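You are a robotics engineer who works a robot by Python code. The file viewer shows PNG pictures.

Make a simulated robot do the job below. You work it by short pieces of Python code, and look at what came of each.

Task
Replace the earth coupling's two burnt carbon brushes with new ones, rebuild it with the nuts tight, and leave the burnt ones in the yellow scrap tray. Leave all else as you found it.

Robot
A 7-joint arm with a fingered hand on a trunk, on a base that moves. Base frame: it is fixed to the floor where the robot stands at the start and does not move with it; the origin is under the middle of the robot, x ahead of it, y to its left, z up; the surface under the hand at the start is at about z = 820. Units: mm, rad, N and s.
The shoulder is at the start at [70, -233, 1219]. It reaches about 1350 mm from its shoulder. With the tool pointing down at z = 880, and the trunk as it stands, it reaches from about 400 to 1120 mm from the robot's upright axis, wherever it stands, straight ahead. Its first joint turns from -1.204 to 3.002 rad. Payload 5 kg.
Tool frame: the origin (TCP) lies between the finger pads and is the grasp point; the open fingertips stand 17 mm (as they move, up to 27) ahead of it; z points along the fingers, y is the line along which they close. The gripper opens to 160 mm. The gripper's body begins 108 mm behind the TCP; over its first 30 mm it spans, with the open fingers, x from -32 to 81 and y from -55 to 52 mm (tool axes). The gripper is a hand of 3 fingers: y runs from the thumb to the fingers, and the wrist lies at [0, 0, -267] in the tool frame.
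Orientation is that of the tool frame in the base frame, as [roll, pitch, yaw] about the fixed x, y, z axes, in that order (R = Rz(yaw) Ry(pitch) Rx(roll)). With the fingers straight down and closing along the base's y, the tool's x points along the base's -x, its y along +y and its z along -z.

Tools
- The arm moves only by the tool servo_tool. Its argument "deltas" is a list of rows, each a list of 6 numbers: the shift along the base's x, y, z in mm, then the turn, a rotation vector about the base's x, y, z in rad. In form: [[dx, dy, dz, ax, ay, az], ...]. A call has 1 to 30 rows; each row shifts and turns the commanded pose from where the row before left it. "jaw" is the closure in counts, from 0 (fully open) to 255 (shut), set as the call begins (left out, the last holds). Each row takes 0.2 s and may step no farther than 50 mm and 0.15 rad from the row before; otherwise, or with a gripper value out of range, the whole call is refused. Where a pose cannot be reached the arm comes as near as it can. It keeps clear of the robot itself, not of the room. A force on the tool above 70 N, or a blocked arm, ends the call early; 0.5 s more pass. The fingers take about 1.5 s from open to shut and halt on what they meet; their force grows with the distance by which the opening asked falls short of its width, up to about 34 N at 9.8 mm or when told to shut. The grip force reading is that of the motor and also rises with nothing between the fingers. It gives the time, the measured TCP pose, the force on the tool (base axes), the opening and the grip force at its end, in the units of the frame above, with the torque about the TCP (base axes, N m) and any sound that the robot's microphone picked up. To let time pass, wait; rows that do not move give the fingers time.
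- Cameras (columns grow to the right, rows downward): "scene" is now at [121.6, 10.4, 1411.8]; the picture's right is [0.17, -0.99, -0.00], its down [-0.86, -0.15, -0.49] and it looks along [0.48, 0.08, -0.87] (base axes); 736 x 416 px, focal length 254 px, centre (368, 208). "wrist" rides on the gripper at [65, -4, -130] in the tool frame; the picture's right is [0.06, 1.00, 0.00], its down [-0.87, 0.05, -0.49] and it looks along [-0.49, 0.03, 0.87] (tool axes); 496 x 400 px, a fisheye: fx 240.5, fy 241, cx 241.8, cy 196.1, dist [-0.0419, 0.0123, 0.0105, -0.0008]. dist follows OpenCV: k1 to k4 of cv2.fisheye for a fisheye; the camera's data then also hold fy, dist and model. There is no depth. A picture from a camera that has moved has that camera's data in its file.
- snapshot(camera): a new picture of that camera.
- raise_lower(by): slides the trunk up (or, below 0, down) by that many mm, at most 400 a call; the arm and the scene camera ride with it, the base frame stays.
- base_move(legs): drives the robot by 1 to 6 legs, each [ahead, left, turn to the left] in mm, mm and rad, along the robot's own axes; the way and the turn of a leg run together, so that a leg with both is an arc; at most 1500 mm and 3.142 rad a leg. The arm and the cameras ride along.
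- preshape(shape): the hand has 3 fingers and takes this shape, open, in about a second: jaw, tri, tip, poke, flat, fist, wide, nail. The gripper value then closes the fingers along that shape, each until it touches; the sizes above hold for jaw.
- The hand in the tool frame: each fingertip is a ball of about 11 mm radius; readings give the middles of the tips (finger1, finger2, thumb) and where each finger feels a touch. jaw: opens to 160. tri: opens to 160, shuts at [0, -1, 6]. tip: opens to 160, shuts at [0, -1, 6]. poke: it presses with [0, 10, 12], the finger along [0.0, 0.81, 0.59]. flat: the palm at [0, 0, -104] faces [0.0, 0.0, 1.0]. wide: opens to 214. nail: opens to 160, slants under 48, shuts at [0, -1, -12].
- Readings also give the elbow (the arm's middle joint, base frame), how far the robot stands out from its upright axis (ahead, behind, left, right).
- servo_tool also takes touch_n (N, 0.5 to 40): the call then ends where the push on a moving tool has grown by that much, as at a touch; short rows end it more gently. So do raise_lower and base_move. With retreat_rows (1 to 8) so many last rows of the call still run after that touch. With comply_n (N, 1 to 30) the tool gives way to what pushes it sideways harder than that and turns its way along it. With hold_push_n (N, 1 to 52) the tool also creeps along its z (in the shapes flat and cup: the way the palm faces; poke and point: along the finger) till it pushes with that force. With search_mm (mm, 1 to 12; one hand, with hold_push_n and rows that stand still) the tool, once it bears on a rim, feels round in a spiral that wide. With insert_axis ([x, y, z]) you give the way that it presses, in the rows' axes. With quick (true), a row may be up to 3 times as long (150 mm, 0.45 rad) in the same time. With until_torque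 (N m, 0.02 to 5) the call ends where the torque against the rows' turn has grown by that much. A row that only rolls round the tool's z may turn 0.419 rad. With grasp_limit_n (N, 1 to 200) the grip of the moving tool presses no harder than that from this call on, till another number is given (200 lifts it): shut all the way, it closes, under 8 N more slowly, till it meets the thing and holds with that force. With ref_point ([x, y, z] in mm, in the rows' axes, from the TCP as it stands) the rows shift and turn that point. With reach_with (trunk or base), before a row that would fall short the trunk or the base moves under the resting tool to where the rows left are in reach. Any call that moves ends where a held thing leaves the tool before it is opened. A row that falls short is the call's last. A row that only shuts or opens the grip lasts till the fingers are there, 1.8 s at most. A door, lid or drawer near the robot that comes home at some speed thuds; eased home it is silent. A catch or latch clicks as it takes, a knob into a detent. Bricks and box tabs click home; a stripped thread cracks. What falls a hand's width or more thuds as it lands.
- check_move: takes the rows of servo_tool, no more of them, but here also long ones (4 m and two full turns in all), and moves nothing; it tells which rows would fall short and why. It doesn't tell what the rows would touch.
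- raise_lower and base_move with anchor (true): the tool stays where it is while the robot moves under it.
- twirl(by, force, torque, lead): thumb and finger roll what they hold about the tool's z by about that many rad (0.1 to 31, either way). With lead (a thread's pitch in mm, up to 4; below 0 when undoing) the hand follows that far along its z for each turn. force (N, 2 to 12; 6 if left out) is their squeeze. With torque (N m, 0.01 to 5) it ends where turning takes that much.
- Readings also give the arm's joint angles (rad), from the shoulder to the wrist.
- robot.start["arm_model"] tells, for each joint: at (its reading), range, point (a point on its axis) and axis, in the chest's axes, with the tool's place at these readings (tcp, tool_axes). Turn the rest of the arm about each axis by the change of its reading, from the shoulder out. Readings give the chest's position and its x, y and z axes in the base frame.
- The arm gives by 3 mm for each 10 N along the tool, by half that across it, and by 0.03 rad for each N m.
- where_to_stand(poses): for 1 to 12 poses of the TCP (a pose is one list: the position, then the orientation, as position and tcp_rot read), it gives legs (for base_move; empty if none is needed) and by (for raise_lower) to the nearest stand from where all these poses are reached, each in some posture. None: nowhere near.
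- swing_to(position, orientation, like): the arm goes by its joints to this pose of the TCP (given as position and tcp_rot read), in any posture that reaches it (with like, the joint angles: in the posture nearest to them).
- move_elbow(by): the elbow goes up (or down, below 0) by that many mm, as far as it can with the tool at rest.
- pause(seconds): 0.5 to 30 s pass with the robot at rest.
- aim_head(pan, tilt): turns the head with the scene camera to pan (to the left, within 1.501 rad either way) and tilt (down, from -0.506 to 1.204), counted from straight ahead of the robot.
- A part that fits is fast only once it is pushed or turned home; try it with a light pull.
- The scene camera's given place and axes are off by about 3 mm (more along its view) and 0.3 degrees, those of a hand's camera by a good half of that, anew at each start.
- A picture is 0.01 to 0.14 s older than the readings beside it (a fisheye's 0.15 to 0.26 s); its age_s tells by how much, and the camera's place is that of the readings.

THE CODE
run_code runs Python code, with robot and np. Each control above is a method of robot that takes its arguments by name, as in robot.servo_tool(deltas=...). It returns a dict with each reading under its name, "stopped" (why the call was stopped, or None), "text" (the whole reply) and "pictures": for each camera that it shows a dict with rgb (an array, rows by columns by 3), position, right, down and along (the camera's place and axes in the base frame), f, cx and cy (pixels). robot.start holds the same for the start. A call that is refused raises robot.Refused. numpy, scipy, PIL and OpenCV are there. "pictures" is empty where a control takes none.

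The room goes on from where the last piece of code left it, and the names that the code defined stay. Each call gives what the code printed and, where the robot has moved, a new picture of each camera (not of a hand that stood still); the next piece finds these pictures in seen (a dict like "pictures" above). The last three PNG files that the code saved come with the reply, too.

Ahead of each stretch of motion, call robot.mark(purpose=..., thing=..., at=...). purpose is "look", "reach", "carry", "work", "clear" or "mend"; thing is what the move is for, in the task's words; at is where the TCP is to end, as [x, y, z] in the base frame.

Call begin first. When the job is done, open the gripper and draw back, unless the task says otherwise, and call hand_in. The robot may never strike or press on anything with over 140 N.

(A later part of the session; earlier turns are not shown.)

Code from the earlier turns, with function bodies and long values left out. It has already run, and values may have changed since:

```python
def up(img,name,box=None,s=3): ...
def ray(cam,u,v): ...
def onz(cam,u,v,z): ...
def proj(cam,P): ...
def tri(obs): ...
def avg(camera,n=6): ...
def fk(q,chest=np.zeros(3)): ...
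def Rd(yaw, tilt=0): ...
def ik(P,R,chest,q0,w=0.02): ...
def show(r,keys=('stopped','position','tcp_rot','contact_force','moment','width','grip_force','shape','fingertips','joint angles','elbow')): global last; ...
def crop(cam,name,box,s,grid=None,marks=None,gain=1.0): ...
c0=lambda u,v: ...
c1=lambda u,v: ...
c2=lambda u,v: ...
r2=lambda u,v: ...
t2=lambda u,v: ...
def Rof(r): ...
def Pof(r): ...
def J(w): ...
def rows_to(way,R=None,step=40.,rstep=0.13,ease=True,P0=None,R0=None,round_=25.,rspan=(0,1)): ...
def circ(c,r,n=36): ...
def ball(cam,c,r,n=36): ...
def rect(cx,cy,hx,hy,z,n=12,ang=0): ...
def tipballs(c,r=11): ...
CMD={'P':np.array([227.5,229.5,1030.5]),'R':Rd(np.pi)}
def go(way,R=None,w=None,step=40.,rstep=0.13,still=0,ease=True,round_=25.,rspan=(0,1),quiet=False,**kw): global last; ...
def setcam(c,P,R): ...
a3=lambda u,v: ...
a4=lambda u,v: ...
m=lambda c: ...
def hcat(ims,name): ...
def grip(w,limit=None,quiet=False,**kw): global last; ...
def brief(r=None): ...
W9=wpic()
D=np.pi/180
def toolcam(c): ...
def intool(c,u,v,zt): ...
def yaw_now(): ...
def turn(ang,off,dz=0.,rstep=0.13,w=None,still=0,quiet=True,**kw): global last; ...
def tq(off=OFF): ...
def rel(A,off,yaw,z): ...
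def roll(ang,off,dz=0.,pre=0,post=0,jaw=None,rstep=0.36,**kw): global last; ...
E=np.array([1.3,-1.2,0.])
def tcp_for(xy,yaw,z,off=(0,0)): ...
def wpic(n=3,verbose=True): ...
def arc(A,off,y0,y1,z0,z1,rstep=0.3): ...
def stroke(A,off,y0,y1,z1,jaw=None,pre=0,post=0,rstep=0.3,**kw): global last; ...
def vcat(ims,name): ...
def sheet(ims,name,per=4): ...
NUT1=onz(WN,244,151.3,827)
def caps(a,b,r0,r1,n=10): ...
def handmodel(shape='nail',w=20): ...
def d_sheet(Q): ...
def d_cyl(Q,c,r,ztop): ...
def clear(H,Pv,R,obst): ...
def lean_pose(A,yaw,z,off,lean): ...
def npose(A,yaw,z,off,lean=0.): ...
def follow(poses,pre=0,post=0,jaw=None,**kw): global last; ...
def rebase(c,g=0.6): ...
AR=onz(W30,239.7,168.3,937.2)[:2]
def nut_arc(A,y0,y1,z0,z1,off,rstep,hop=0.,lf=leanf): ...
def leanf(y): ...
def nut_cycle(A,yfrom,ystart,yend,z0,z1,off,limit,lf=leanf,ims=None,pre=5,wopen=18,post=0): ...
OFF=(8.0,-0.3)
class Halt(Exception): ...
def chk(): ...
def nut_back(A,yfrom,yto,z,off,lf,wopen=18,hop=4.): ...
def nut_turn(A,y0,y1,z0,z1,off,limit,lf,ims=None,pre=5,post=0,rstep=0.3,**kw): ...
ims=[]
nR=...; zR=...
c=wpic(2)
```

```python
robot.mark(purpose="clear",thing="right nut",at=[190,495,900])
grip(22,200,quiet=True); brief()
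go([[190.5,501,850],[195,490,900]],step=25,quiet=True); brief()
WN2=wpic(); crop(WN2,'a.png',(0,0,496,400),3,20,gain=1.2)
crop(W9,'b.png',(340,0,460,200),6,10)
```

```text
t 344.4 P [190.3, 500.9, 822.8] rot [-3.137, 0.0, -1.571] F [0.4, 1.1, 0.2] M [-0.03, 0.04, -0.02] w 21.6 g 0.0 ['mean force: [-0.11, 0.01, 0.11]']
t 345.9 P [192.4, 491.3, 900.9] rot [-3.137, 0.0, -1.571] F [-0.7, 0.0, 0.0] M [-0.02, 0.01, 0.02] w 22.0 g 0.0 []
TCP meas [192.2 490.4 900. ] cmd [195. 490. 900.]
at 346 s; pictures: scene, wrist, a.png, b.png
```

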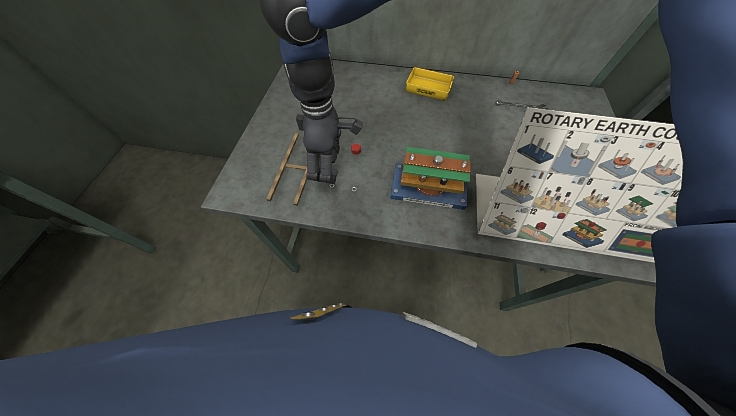

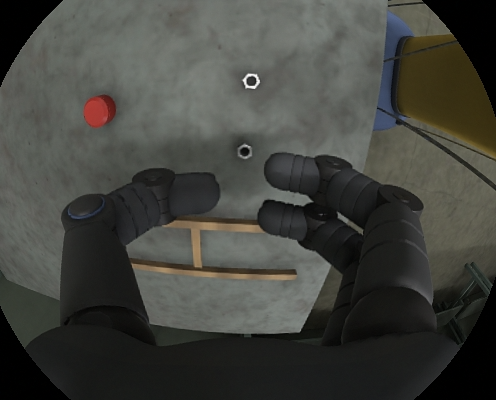

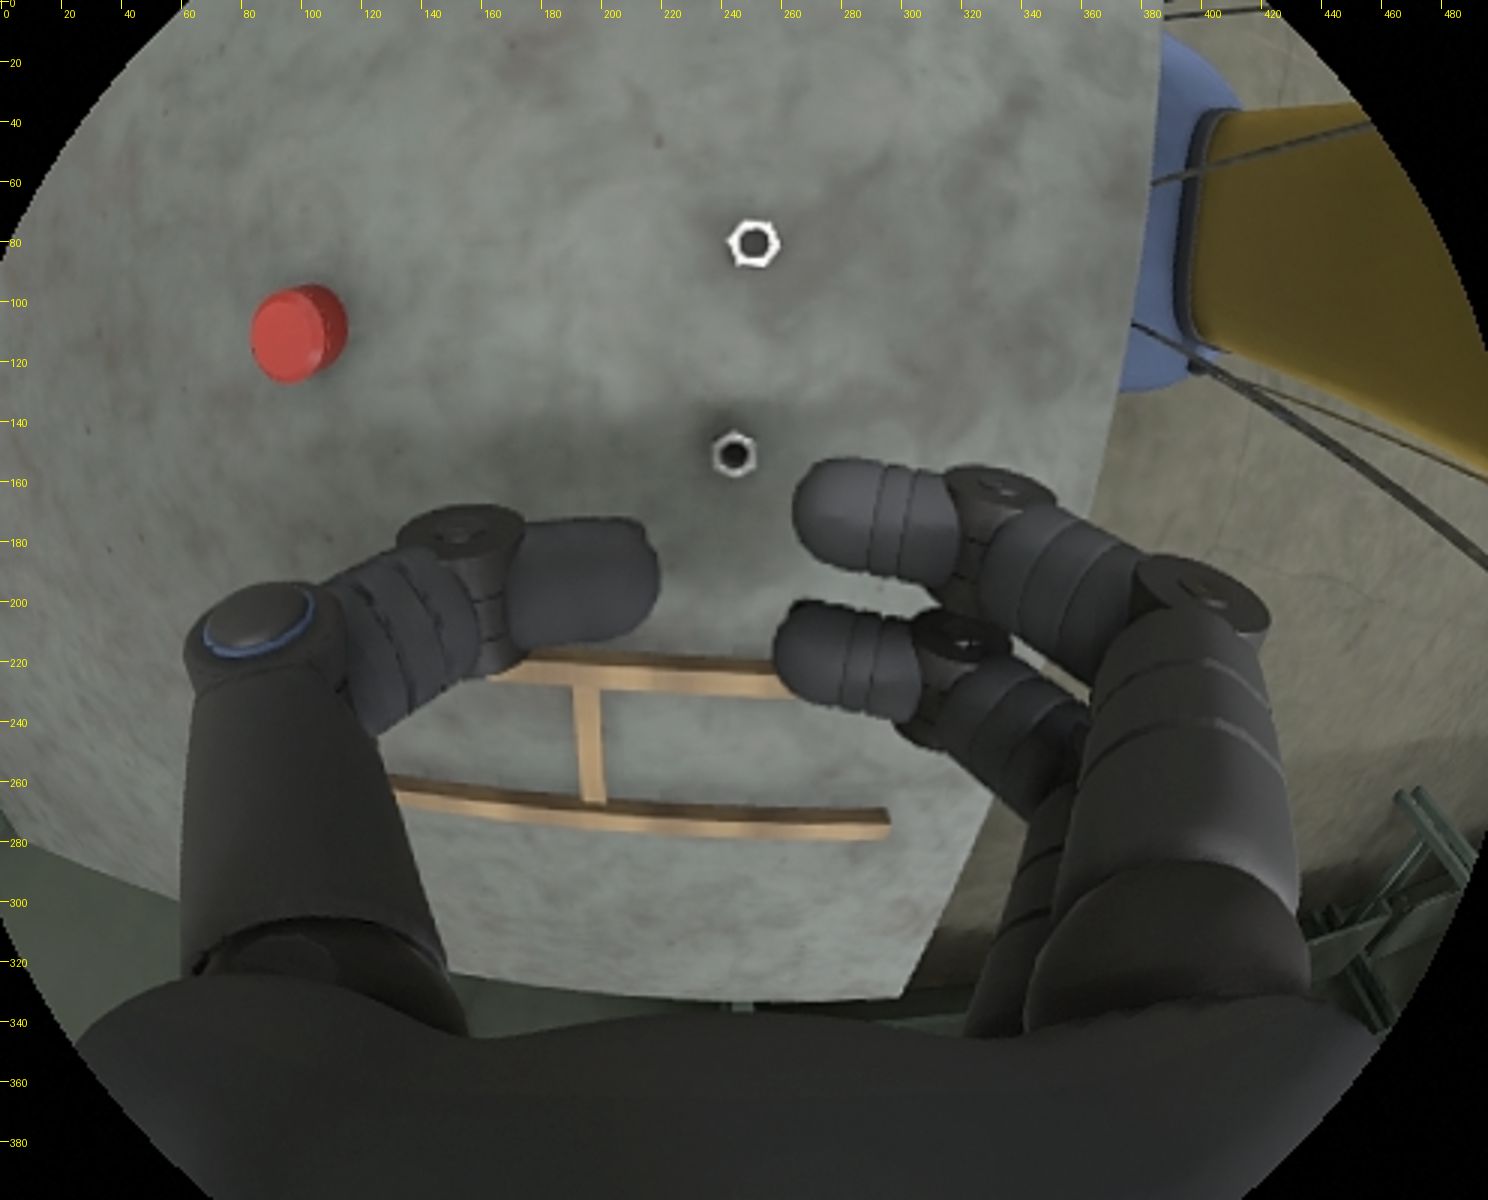

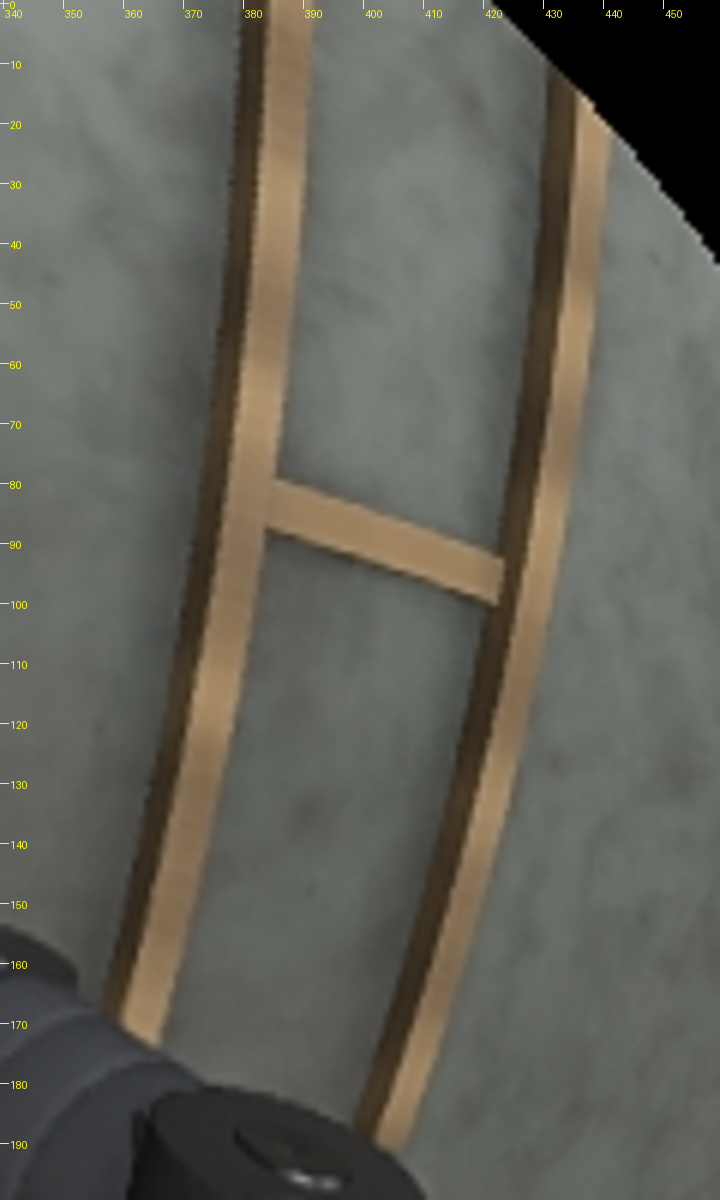

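```python
NUT1b=onz(WN2,250.8,80.5,827); NUT2=onz(WN2,244.3,150.7,827); print(NUT1,NUT1b,NUT2)
W9b=setcam(dict(W9),W9['P']-W9['R']@E,W9['R'])
print('cap',tri([(W9b,260.8,152.3),(WN2,95,111.3)]))
print('rail1 at bar',tri([(W9b,381.5,83),(WN2,195.3,225.3)]),'rail2',tri([(W9b,428.5,97.5),(WN2,197,273)]),'end',onz(WN2,296,276.5,830.5))
for z in (821,): print('rail foot',onz(W9b,374.5,81,z),onz(W9b,422,96,z),onz(WN2,225,218,z))
C=np.array([232.3,229.2])
CMD['P']=WN2['Pm'].copy()
Y=270*D
PG=tcp_for(C,Y,931,(0,-0.5))
robot.mark(purpose="reach",thing="green plate with the copper bar",at=list(PG))
last=robot.preshape(shape='jaw'); brief()
go([[205,450,1000],[PG[0],PG[1],1005],[PG[0],PG[1],968]],Rd(Y),w=104,step=40,round_=40,quiet=True); brief(); chk(); print(last['fingertips'])
W40=wpic(); crop(W40,'a.png',(110,30,380,290),5,10,[rect(*C,17,78,931),rect(*C,40,78,926),[*C,946.5],[C[0],C[1]-61.5,944],[C[0],C[1]+61.5,944]]+tipballs(W40),gain=1.1)
```

```text
[187.116 431.838 827.   ] [187.653 431.984 827.   ] [188.867 494.58  827.   ]
cap (array([329.508, 455.138, 835.495]), [0.1, 0.1])
rail1 at bar (array([237.675, 586.939, 815.884]), [0.8, 0.8]) rail2 (array([236.866, 650.512, 830.824]), [0.4, 0.4]) end [112.443 650.648 830.5  ]
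rail foot [238.357 573.263 821.   ] [237.521 647.428 821.   ] [204.033 571.723 821.   ]
t 346.8 P [192.1, 491.4, 900.7] rot [-3.137, 0.0, -1.571] F [-0.2, 0.0, 0.6] M [0.0, 0.01, -0.02] w 152.1 g 0.1 []
t 349.6 P [232.0, 226.4, 967.6] rot [-3.137, 0.0, -1.571] F [0.1, 0.8, 0.5] M [-0.04, -0.02, 0.0] w 101.8 g 0.1 []
[[15.5, 61.8, 5.8], [-15.1, 61.4, 6.4], [0.4, -63.6, 5.3]]
TCP meas [232.7 225.9 967. ] cmd [233.  227.9 968. ]
at 350 s; pictures: scene, wrist, a.png
```

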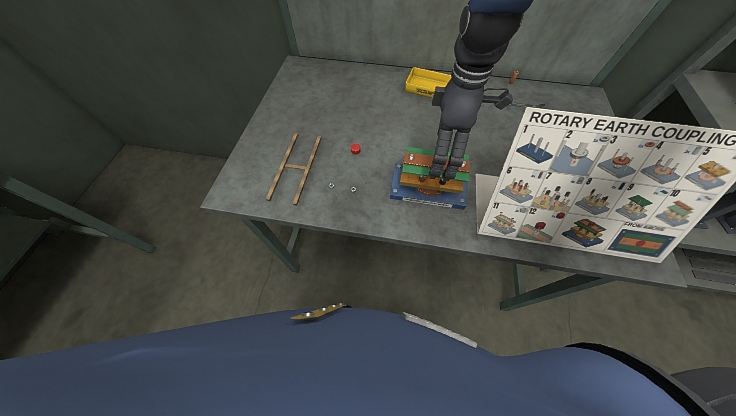

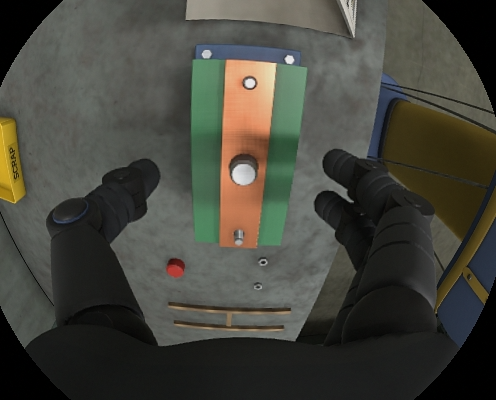

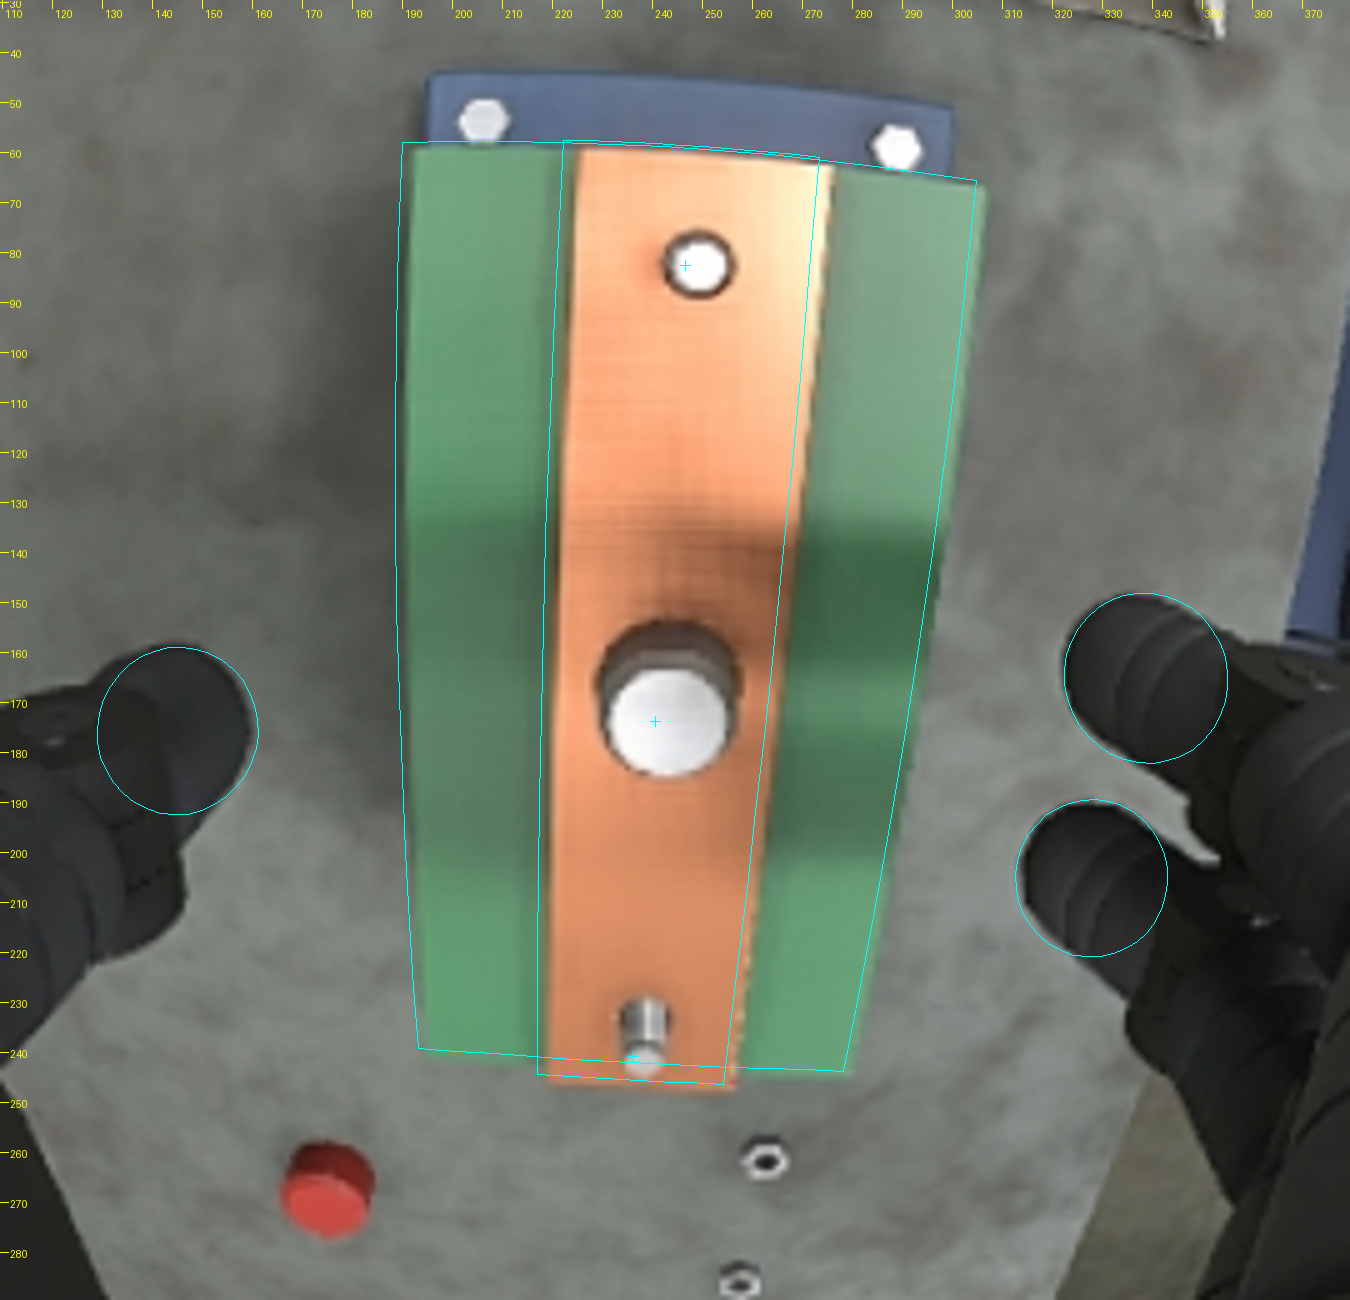

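```python
q=intool(W40,243,173.8,20.5); print(q)
qa=intool(W40,249.3,82.3,23); qb=intool(W40,238.2,241.5,23); print(qa,qb,np.linalg.norm(qa-qb),np.degrees(np.arctan2(qa[1]-qb[1],qa[0]-qb[0])))
d=CMD['R']@np.array([q[0],q[1]+0.7,0]); P=CMD['P']+d; dz=CMD['P'][2]-W40['Pm'][2]
go([[P[0],P[1],955],[P[0],P[1],931.3+dz*0.7]],step=10,round_=5,touch_n=3,quiet=True); brief(); chk()
c=wpic(2); crop(c,'a.png',(110,30,380,290),5,10,tipballs(c),gain=1.1)
S3=avg('scene',3); crop(S3,'b.png',(385,135,485,215),12,10)
```

```text
[-2.001  1.026 20.5  ]
[59.808  1.    23.   ] [-64.091   1.082  23.   ] 123.89894288189805 -0.03819416212391117
t 351.5 P [234.5, 228.7, 933.1] rot [-3.137, 0.0, -1.571] F [-0.9, -0.3, -0.1] M [0.01, -0.01, -0.02] w 101.8 g 0.1 []
TCP meas [234.4 228.6 932.8] cmd [231.3 229.9 932. ]
at 352 s; pictures: scene, wrist, a.png, b.png
```

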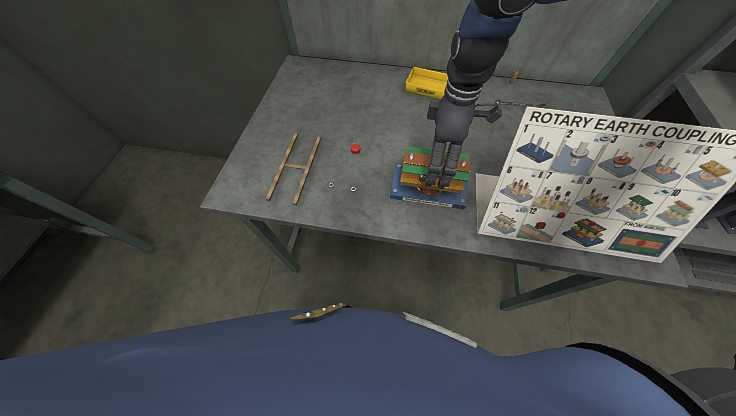

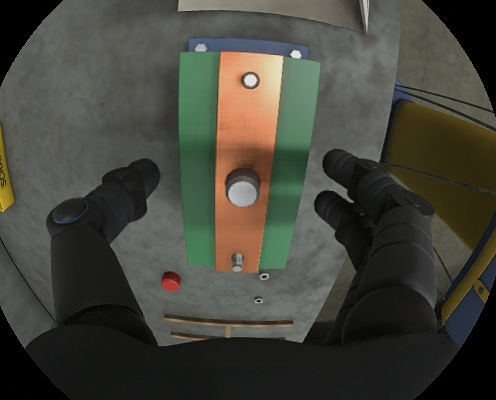

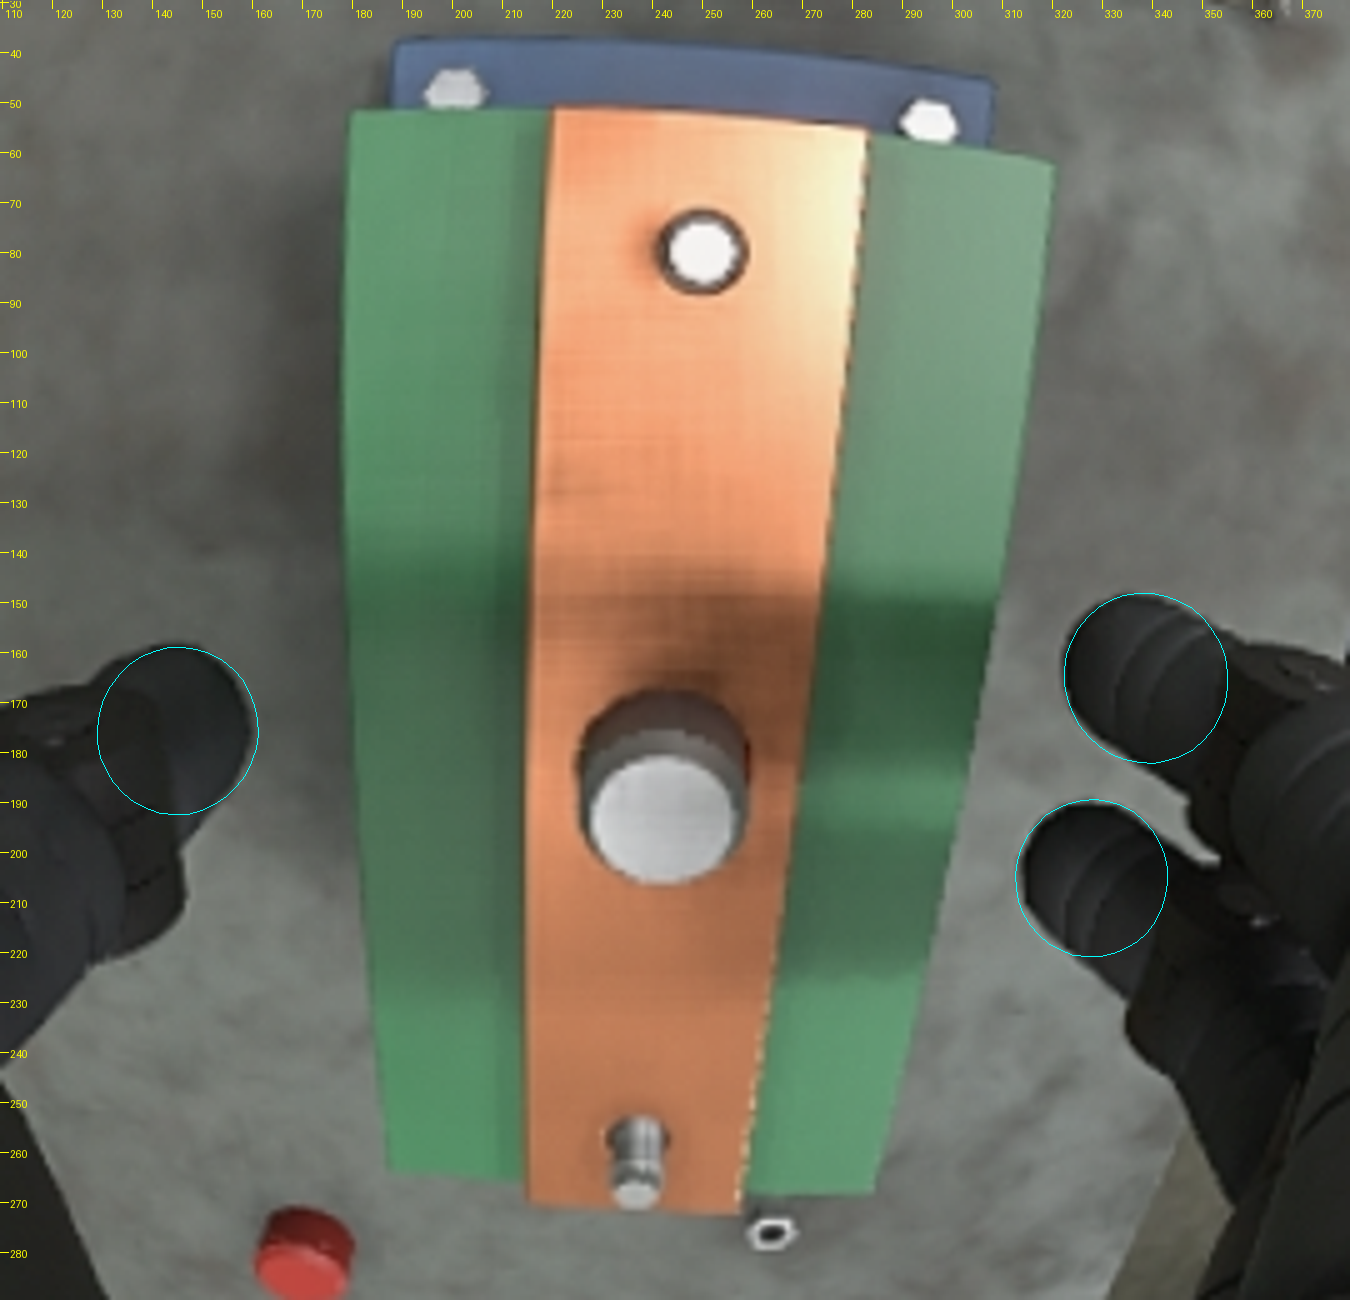

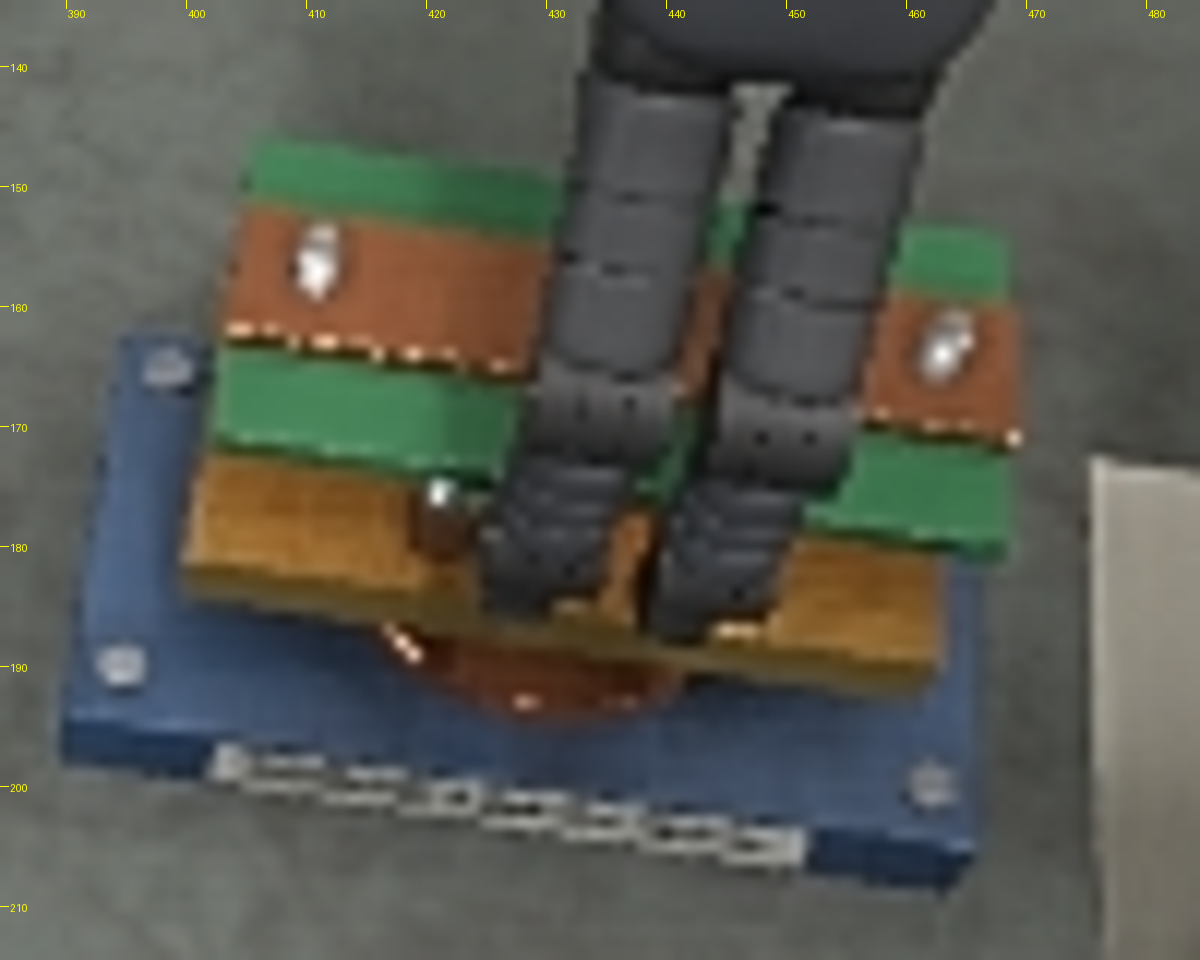

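```python
def studs_tool(c,a,b,L=124.):
    z0=0.; qa,qb=intool(c,*a,z0),intool(c,*b,z0); d=np.linalg.norm(qa-qb); zt=(z0+130)*L/d-130
    qa,qb=intool(c,*a,zt),intool(c,*b,zt); return (qa+qb)/2,np.degrees(np.arctan2(qa[1]-qb[1],qa[0]-qb[0]))
print(studs_tool(c,(250.1,79.9),(236.8,268.3)),intool(c,242.2,193.3,-13.7))
mid,ang=studs_tool(c,(250.1,79.9),(236.8,268.3))
# plate's middle is 20.5 below the stud tips; want it 7.3 ahead of the TCP
dz=-(mid[2]+20.5-7.3); d=CMD['R']@np.array([mid[0],mid[1]+0.7,0]); print(d,dz)
go([CMD['P']+d+[0,0,dz]],quiet=True); brief()
grip(0,22,quiet=True); go([],still=3,quiet=True); brief(); print(last['fingertips'])
W41=wpic(3); crop(W41,'a.png',(130,30,360,290),5,10,tipballs(W41),gain=1.1)
```

```text
(array([  0.181,   0.276, -10.012]), np.float64(-0.04744603906251976)) [  1.482   0.2   -13.7  ]
[-0.976 -0.181 -0.   ] -3.1883730604569793
t 352.2 P [233.1, 230.7, 929.0] rot [-3.137, 0.0, -1.571] F [0.3, 0.1, 0.1] M [-0.05, -0.01, -0.01] w 101.8 g 0.0 []
t 354.8 P [232.4, 229.2, 928.9] rot [-3.137, 0.0, -1.571] F [-0.4, 0.8, -0.6] M [-0.01, 0.0, -0.01] w 73.8 g 22.0 ['mean force: [-1.28, 0.09, -0.19]', 'touch: [[15.5, 39.6, 6.0], [-15.3, 39.2, 6.2], [0.0, -41.3, 4.8]]']
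[[14.4, 46.5, 6.1], [-15.2, 47.4, 5.8], [-0.4, -49.8, 5.0]]
TCP meas [232.3 229.  929.2] cmd [230.3 229.7 928.8]
at 355 s; pictures: scene, wrist, a.png
```

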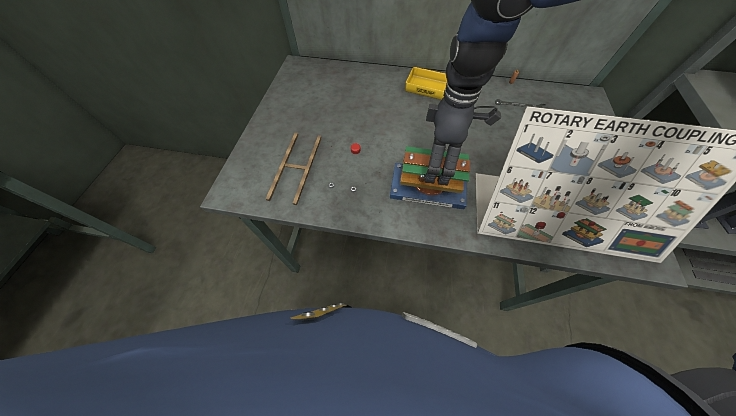

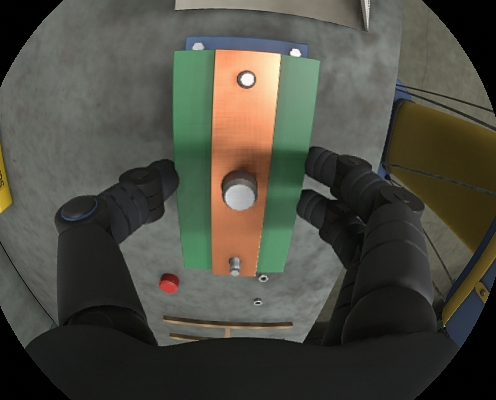

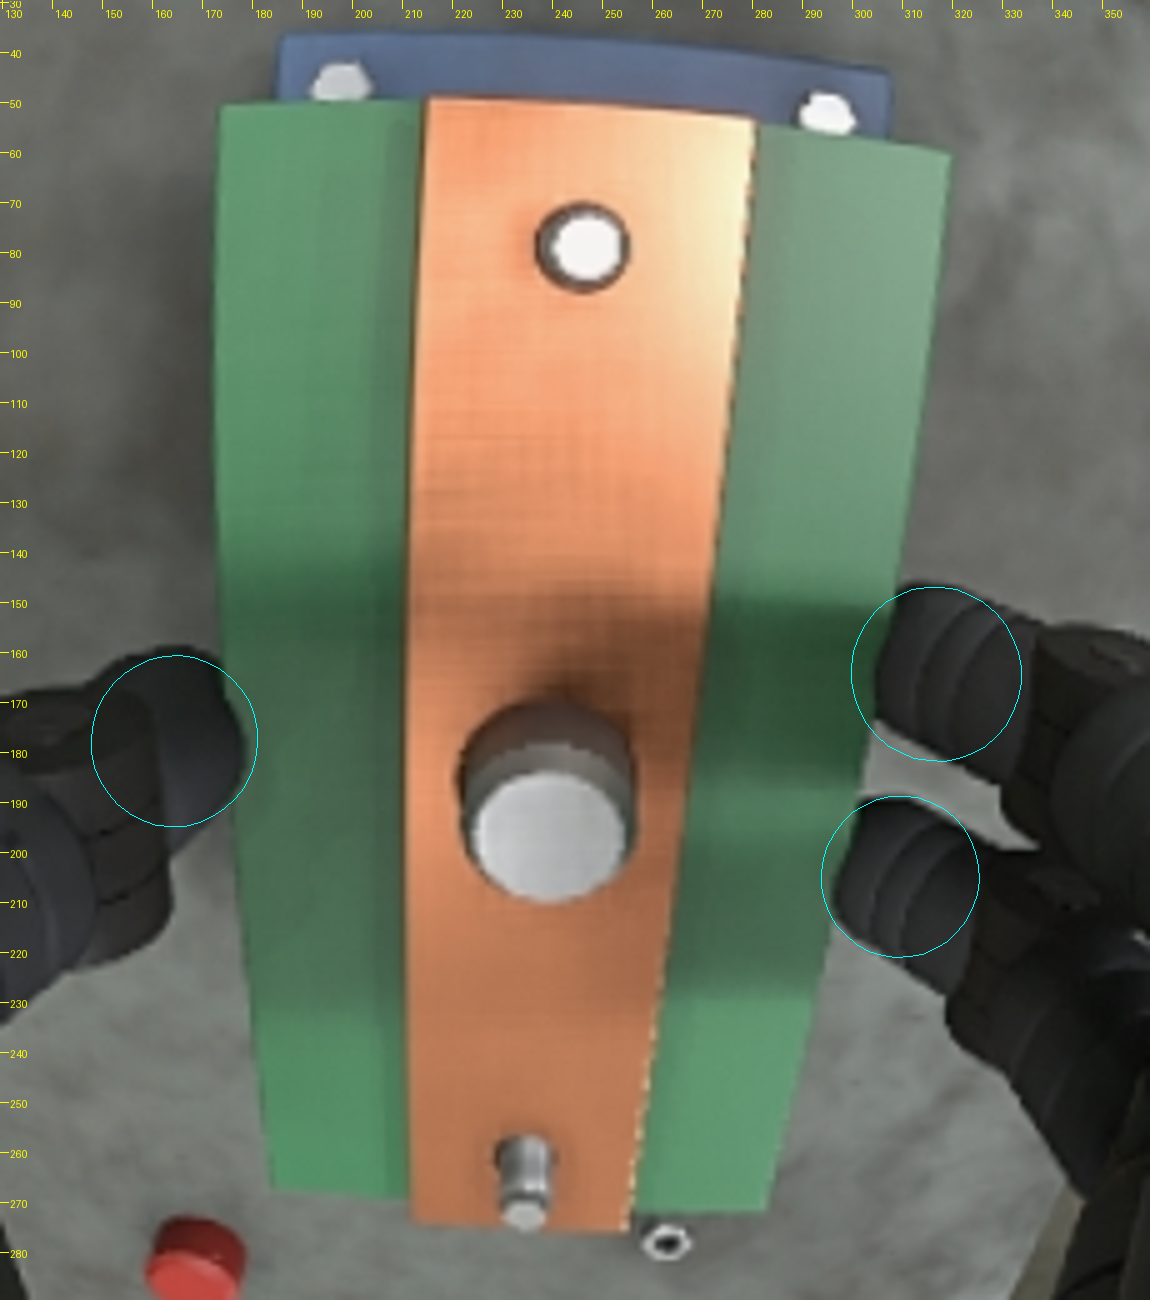

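```python
PLATE_P=W41['Pm'].copy()
robot.mark(purpose="carry",thing="green plate with the copper bar (off the studs)",at=[231,229.5,965])
P=CMD['P']+[0.7,0,0]
go([P+[0,0,14]],step=3,touch_n=12,quiet=True); brief(); chk()
W42=wpic(2); i1=crop(W42,None,(160,30,330,290),4,10)
go([P+[0,0,36]],step=5,touch_n=10,still=2,quiet=True); brief(); chk()
W43=wpic(2); i2=crop(W43,None,(160,30,330,290),4,10); hcat([i1,i2],'a.png')
S3=avg('scene',3); crop(S3,'b.png',(385,125,485,215),12,10)
```

```text
t 356.7 P [232.0, 228.8, 941.8] rot [-3.137, 0.0, -1.571] F [-4.0, 0.2, -4.3] M [-0.02, 0.02, 0.01] w 73.8 g 22.0 ['touch: [[15.1, 39.6, 5.8], [-15.1, 39.6, 6.5], [-0.4, -41.0, 4.6]]']
TCP meas [232.  228.7 942.3] cmd [231.  229.7 942.8]
t 358.7 P [232.8, 228.4, 965.4] rot [-3.137, 0.0, -1.571] F [-0.5, 0.2, -2.6] M [-0.02, 0.01, 0.02] w 73.8 g 22.0 ['mean force: [0.33, 0.54, -3.06]', 'touch: [[15.2, 38.6, 6.3], [-14.8, 39.3, 5.6], [-0.4, -41.6, 5.0]]']
TCP meas [232.5 228.2 964.9] cmd [231.  229.7 964.8]
at 359 s; pictures: scene, wrist, a.png, b.png
```

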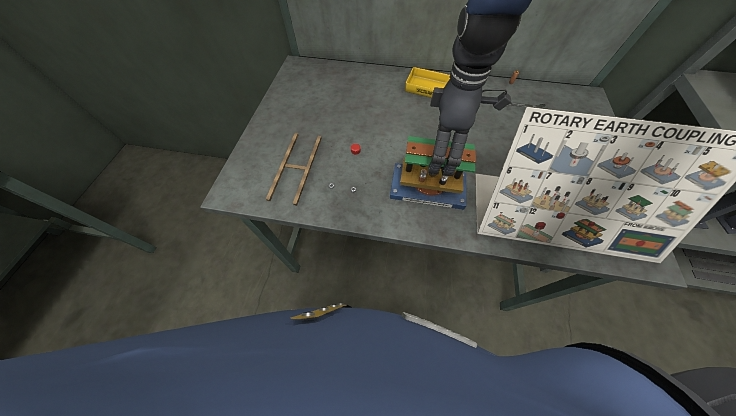

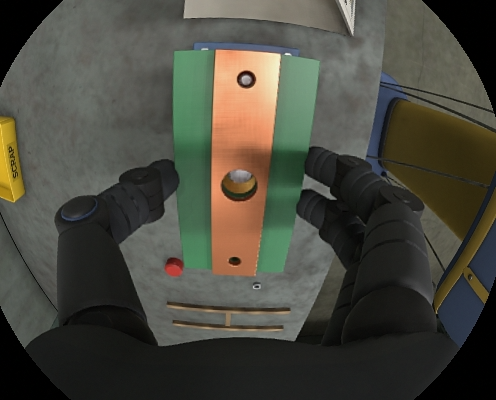

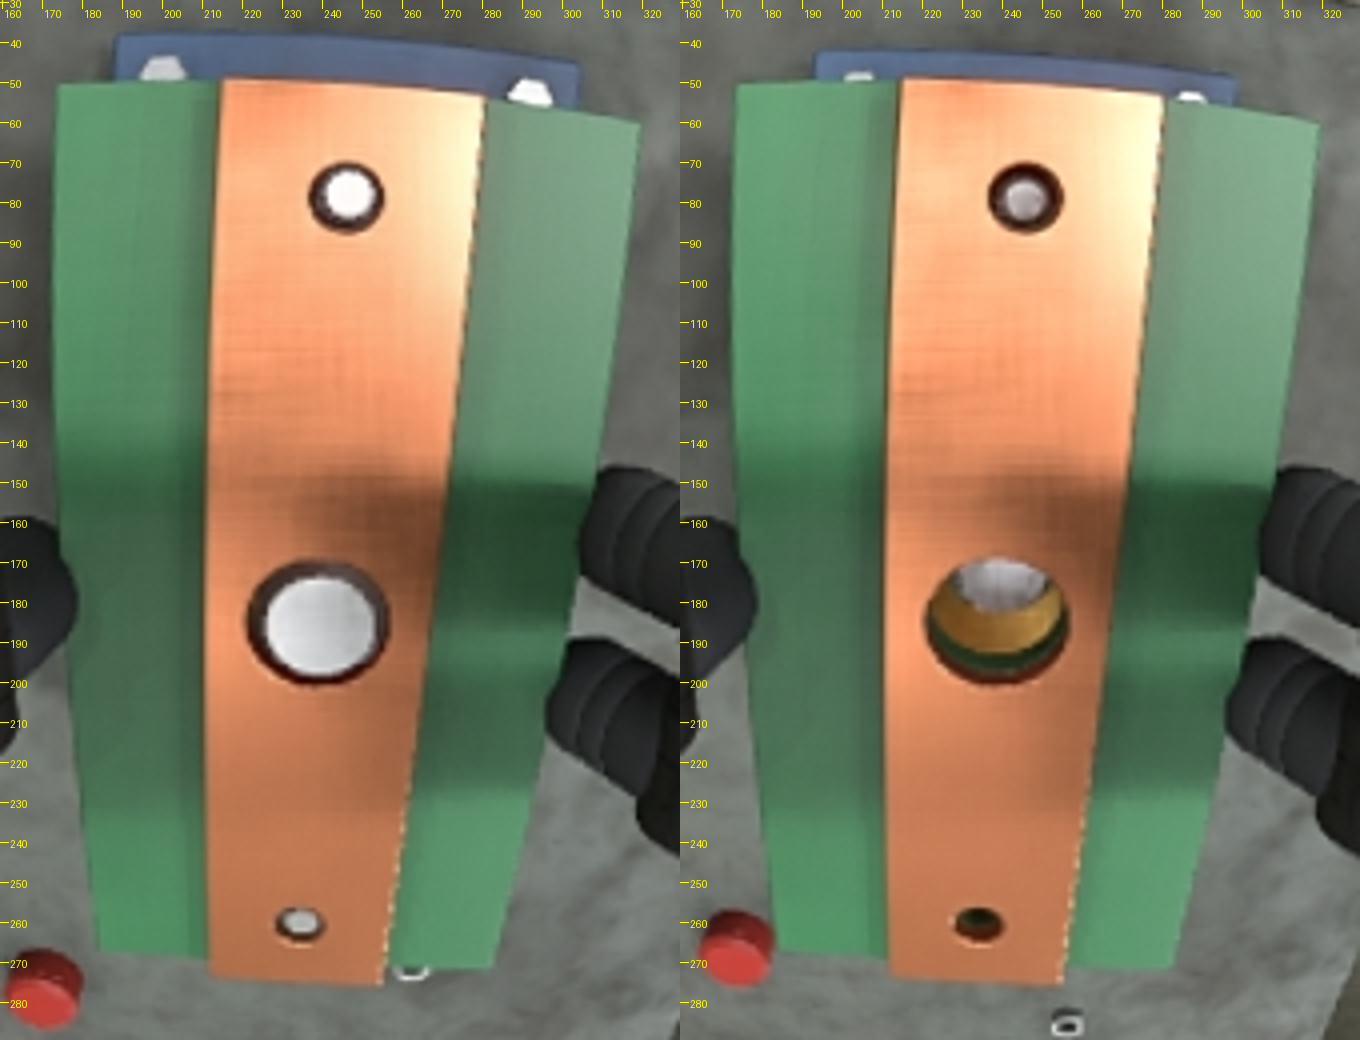

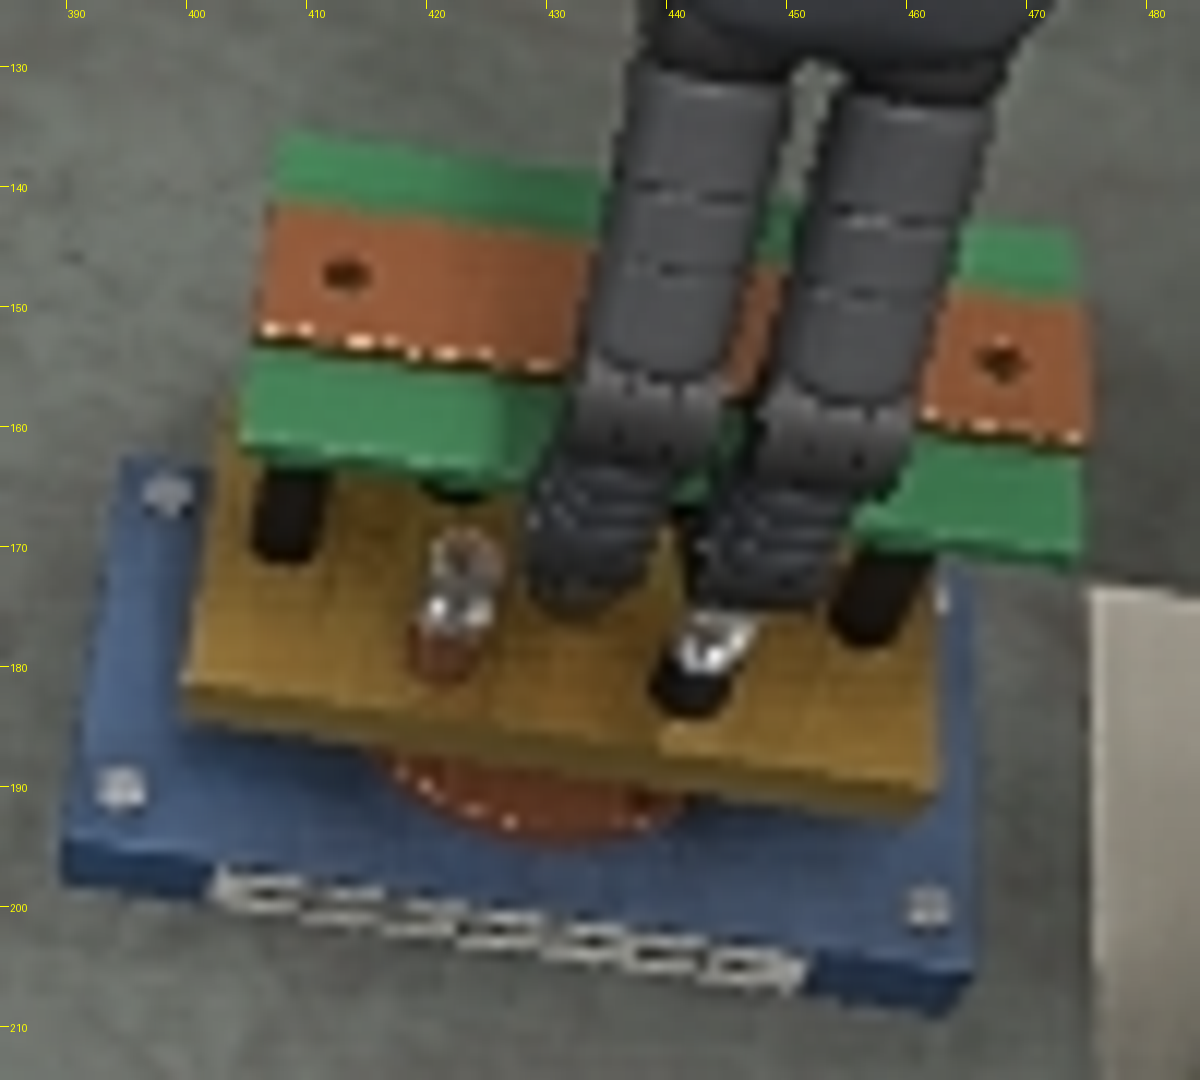

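```python
robot.mark(purpose="carry",thing="green plate with the copper bar (onto the rack)",at=[238,613,839])
go([[231,229.7,976],[236,560,976],[237,614,900],[237,614,852]],step=32,round_=60,quiet=True); brief(); chk()
c=wpic(2); crop(c,'a.png',(0,0,496,400),3,20,gain=1.1)
go([[237,614,833]],step=2,ease=False,touch_n=2.0,quiet=True); brief()
S4=avg('scene',6); crop(S4,'b.png',(385,135,485,215),12,10)
```

```text
t 363.3 P [237.3, 613.0, 852.8] rot [-3.137, -0.001, -1.571] F [0.6, -0.6, -3.1] M [-0.02, 0.0, 0.0] w 73.8 g 21.9 ['touch: [[15.1, 38.7, 5.6], [-15.0, 39.4, 5.5], [0.6, -41.2, 5.1]]']
TCP meas [237.5 612.3 851.9] cmd [237. 614. 852.]
t 365.6 P [238.2, 612.1, 840.2] rot [-3.137, -0.001, -1.571] F [0.6, -1.0, -2.7] M [0.0, -0.02, 0.01] w 73.7 g 21.8 ['touch: [[14.9, 39.3, 5.7], [-15.1, 38.9, 6.0], [0.0, -41.1, 5.4]]', "stopped in row 9: the force on the tool changed by as much as was asked; the commanded pose now lies on the row's line, as far along as the tool got"]
at 366 s; pictures: scene, wrist, a.png, b.png
```

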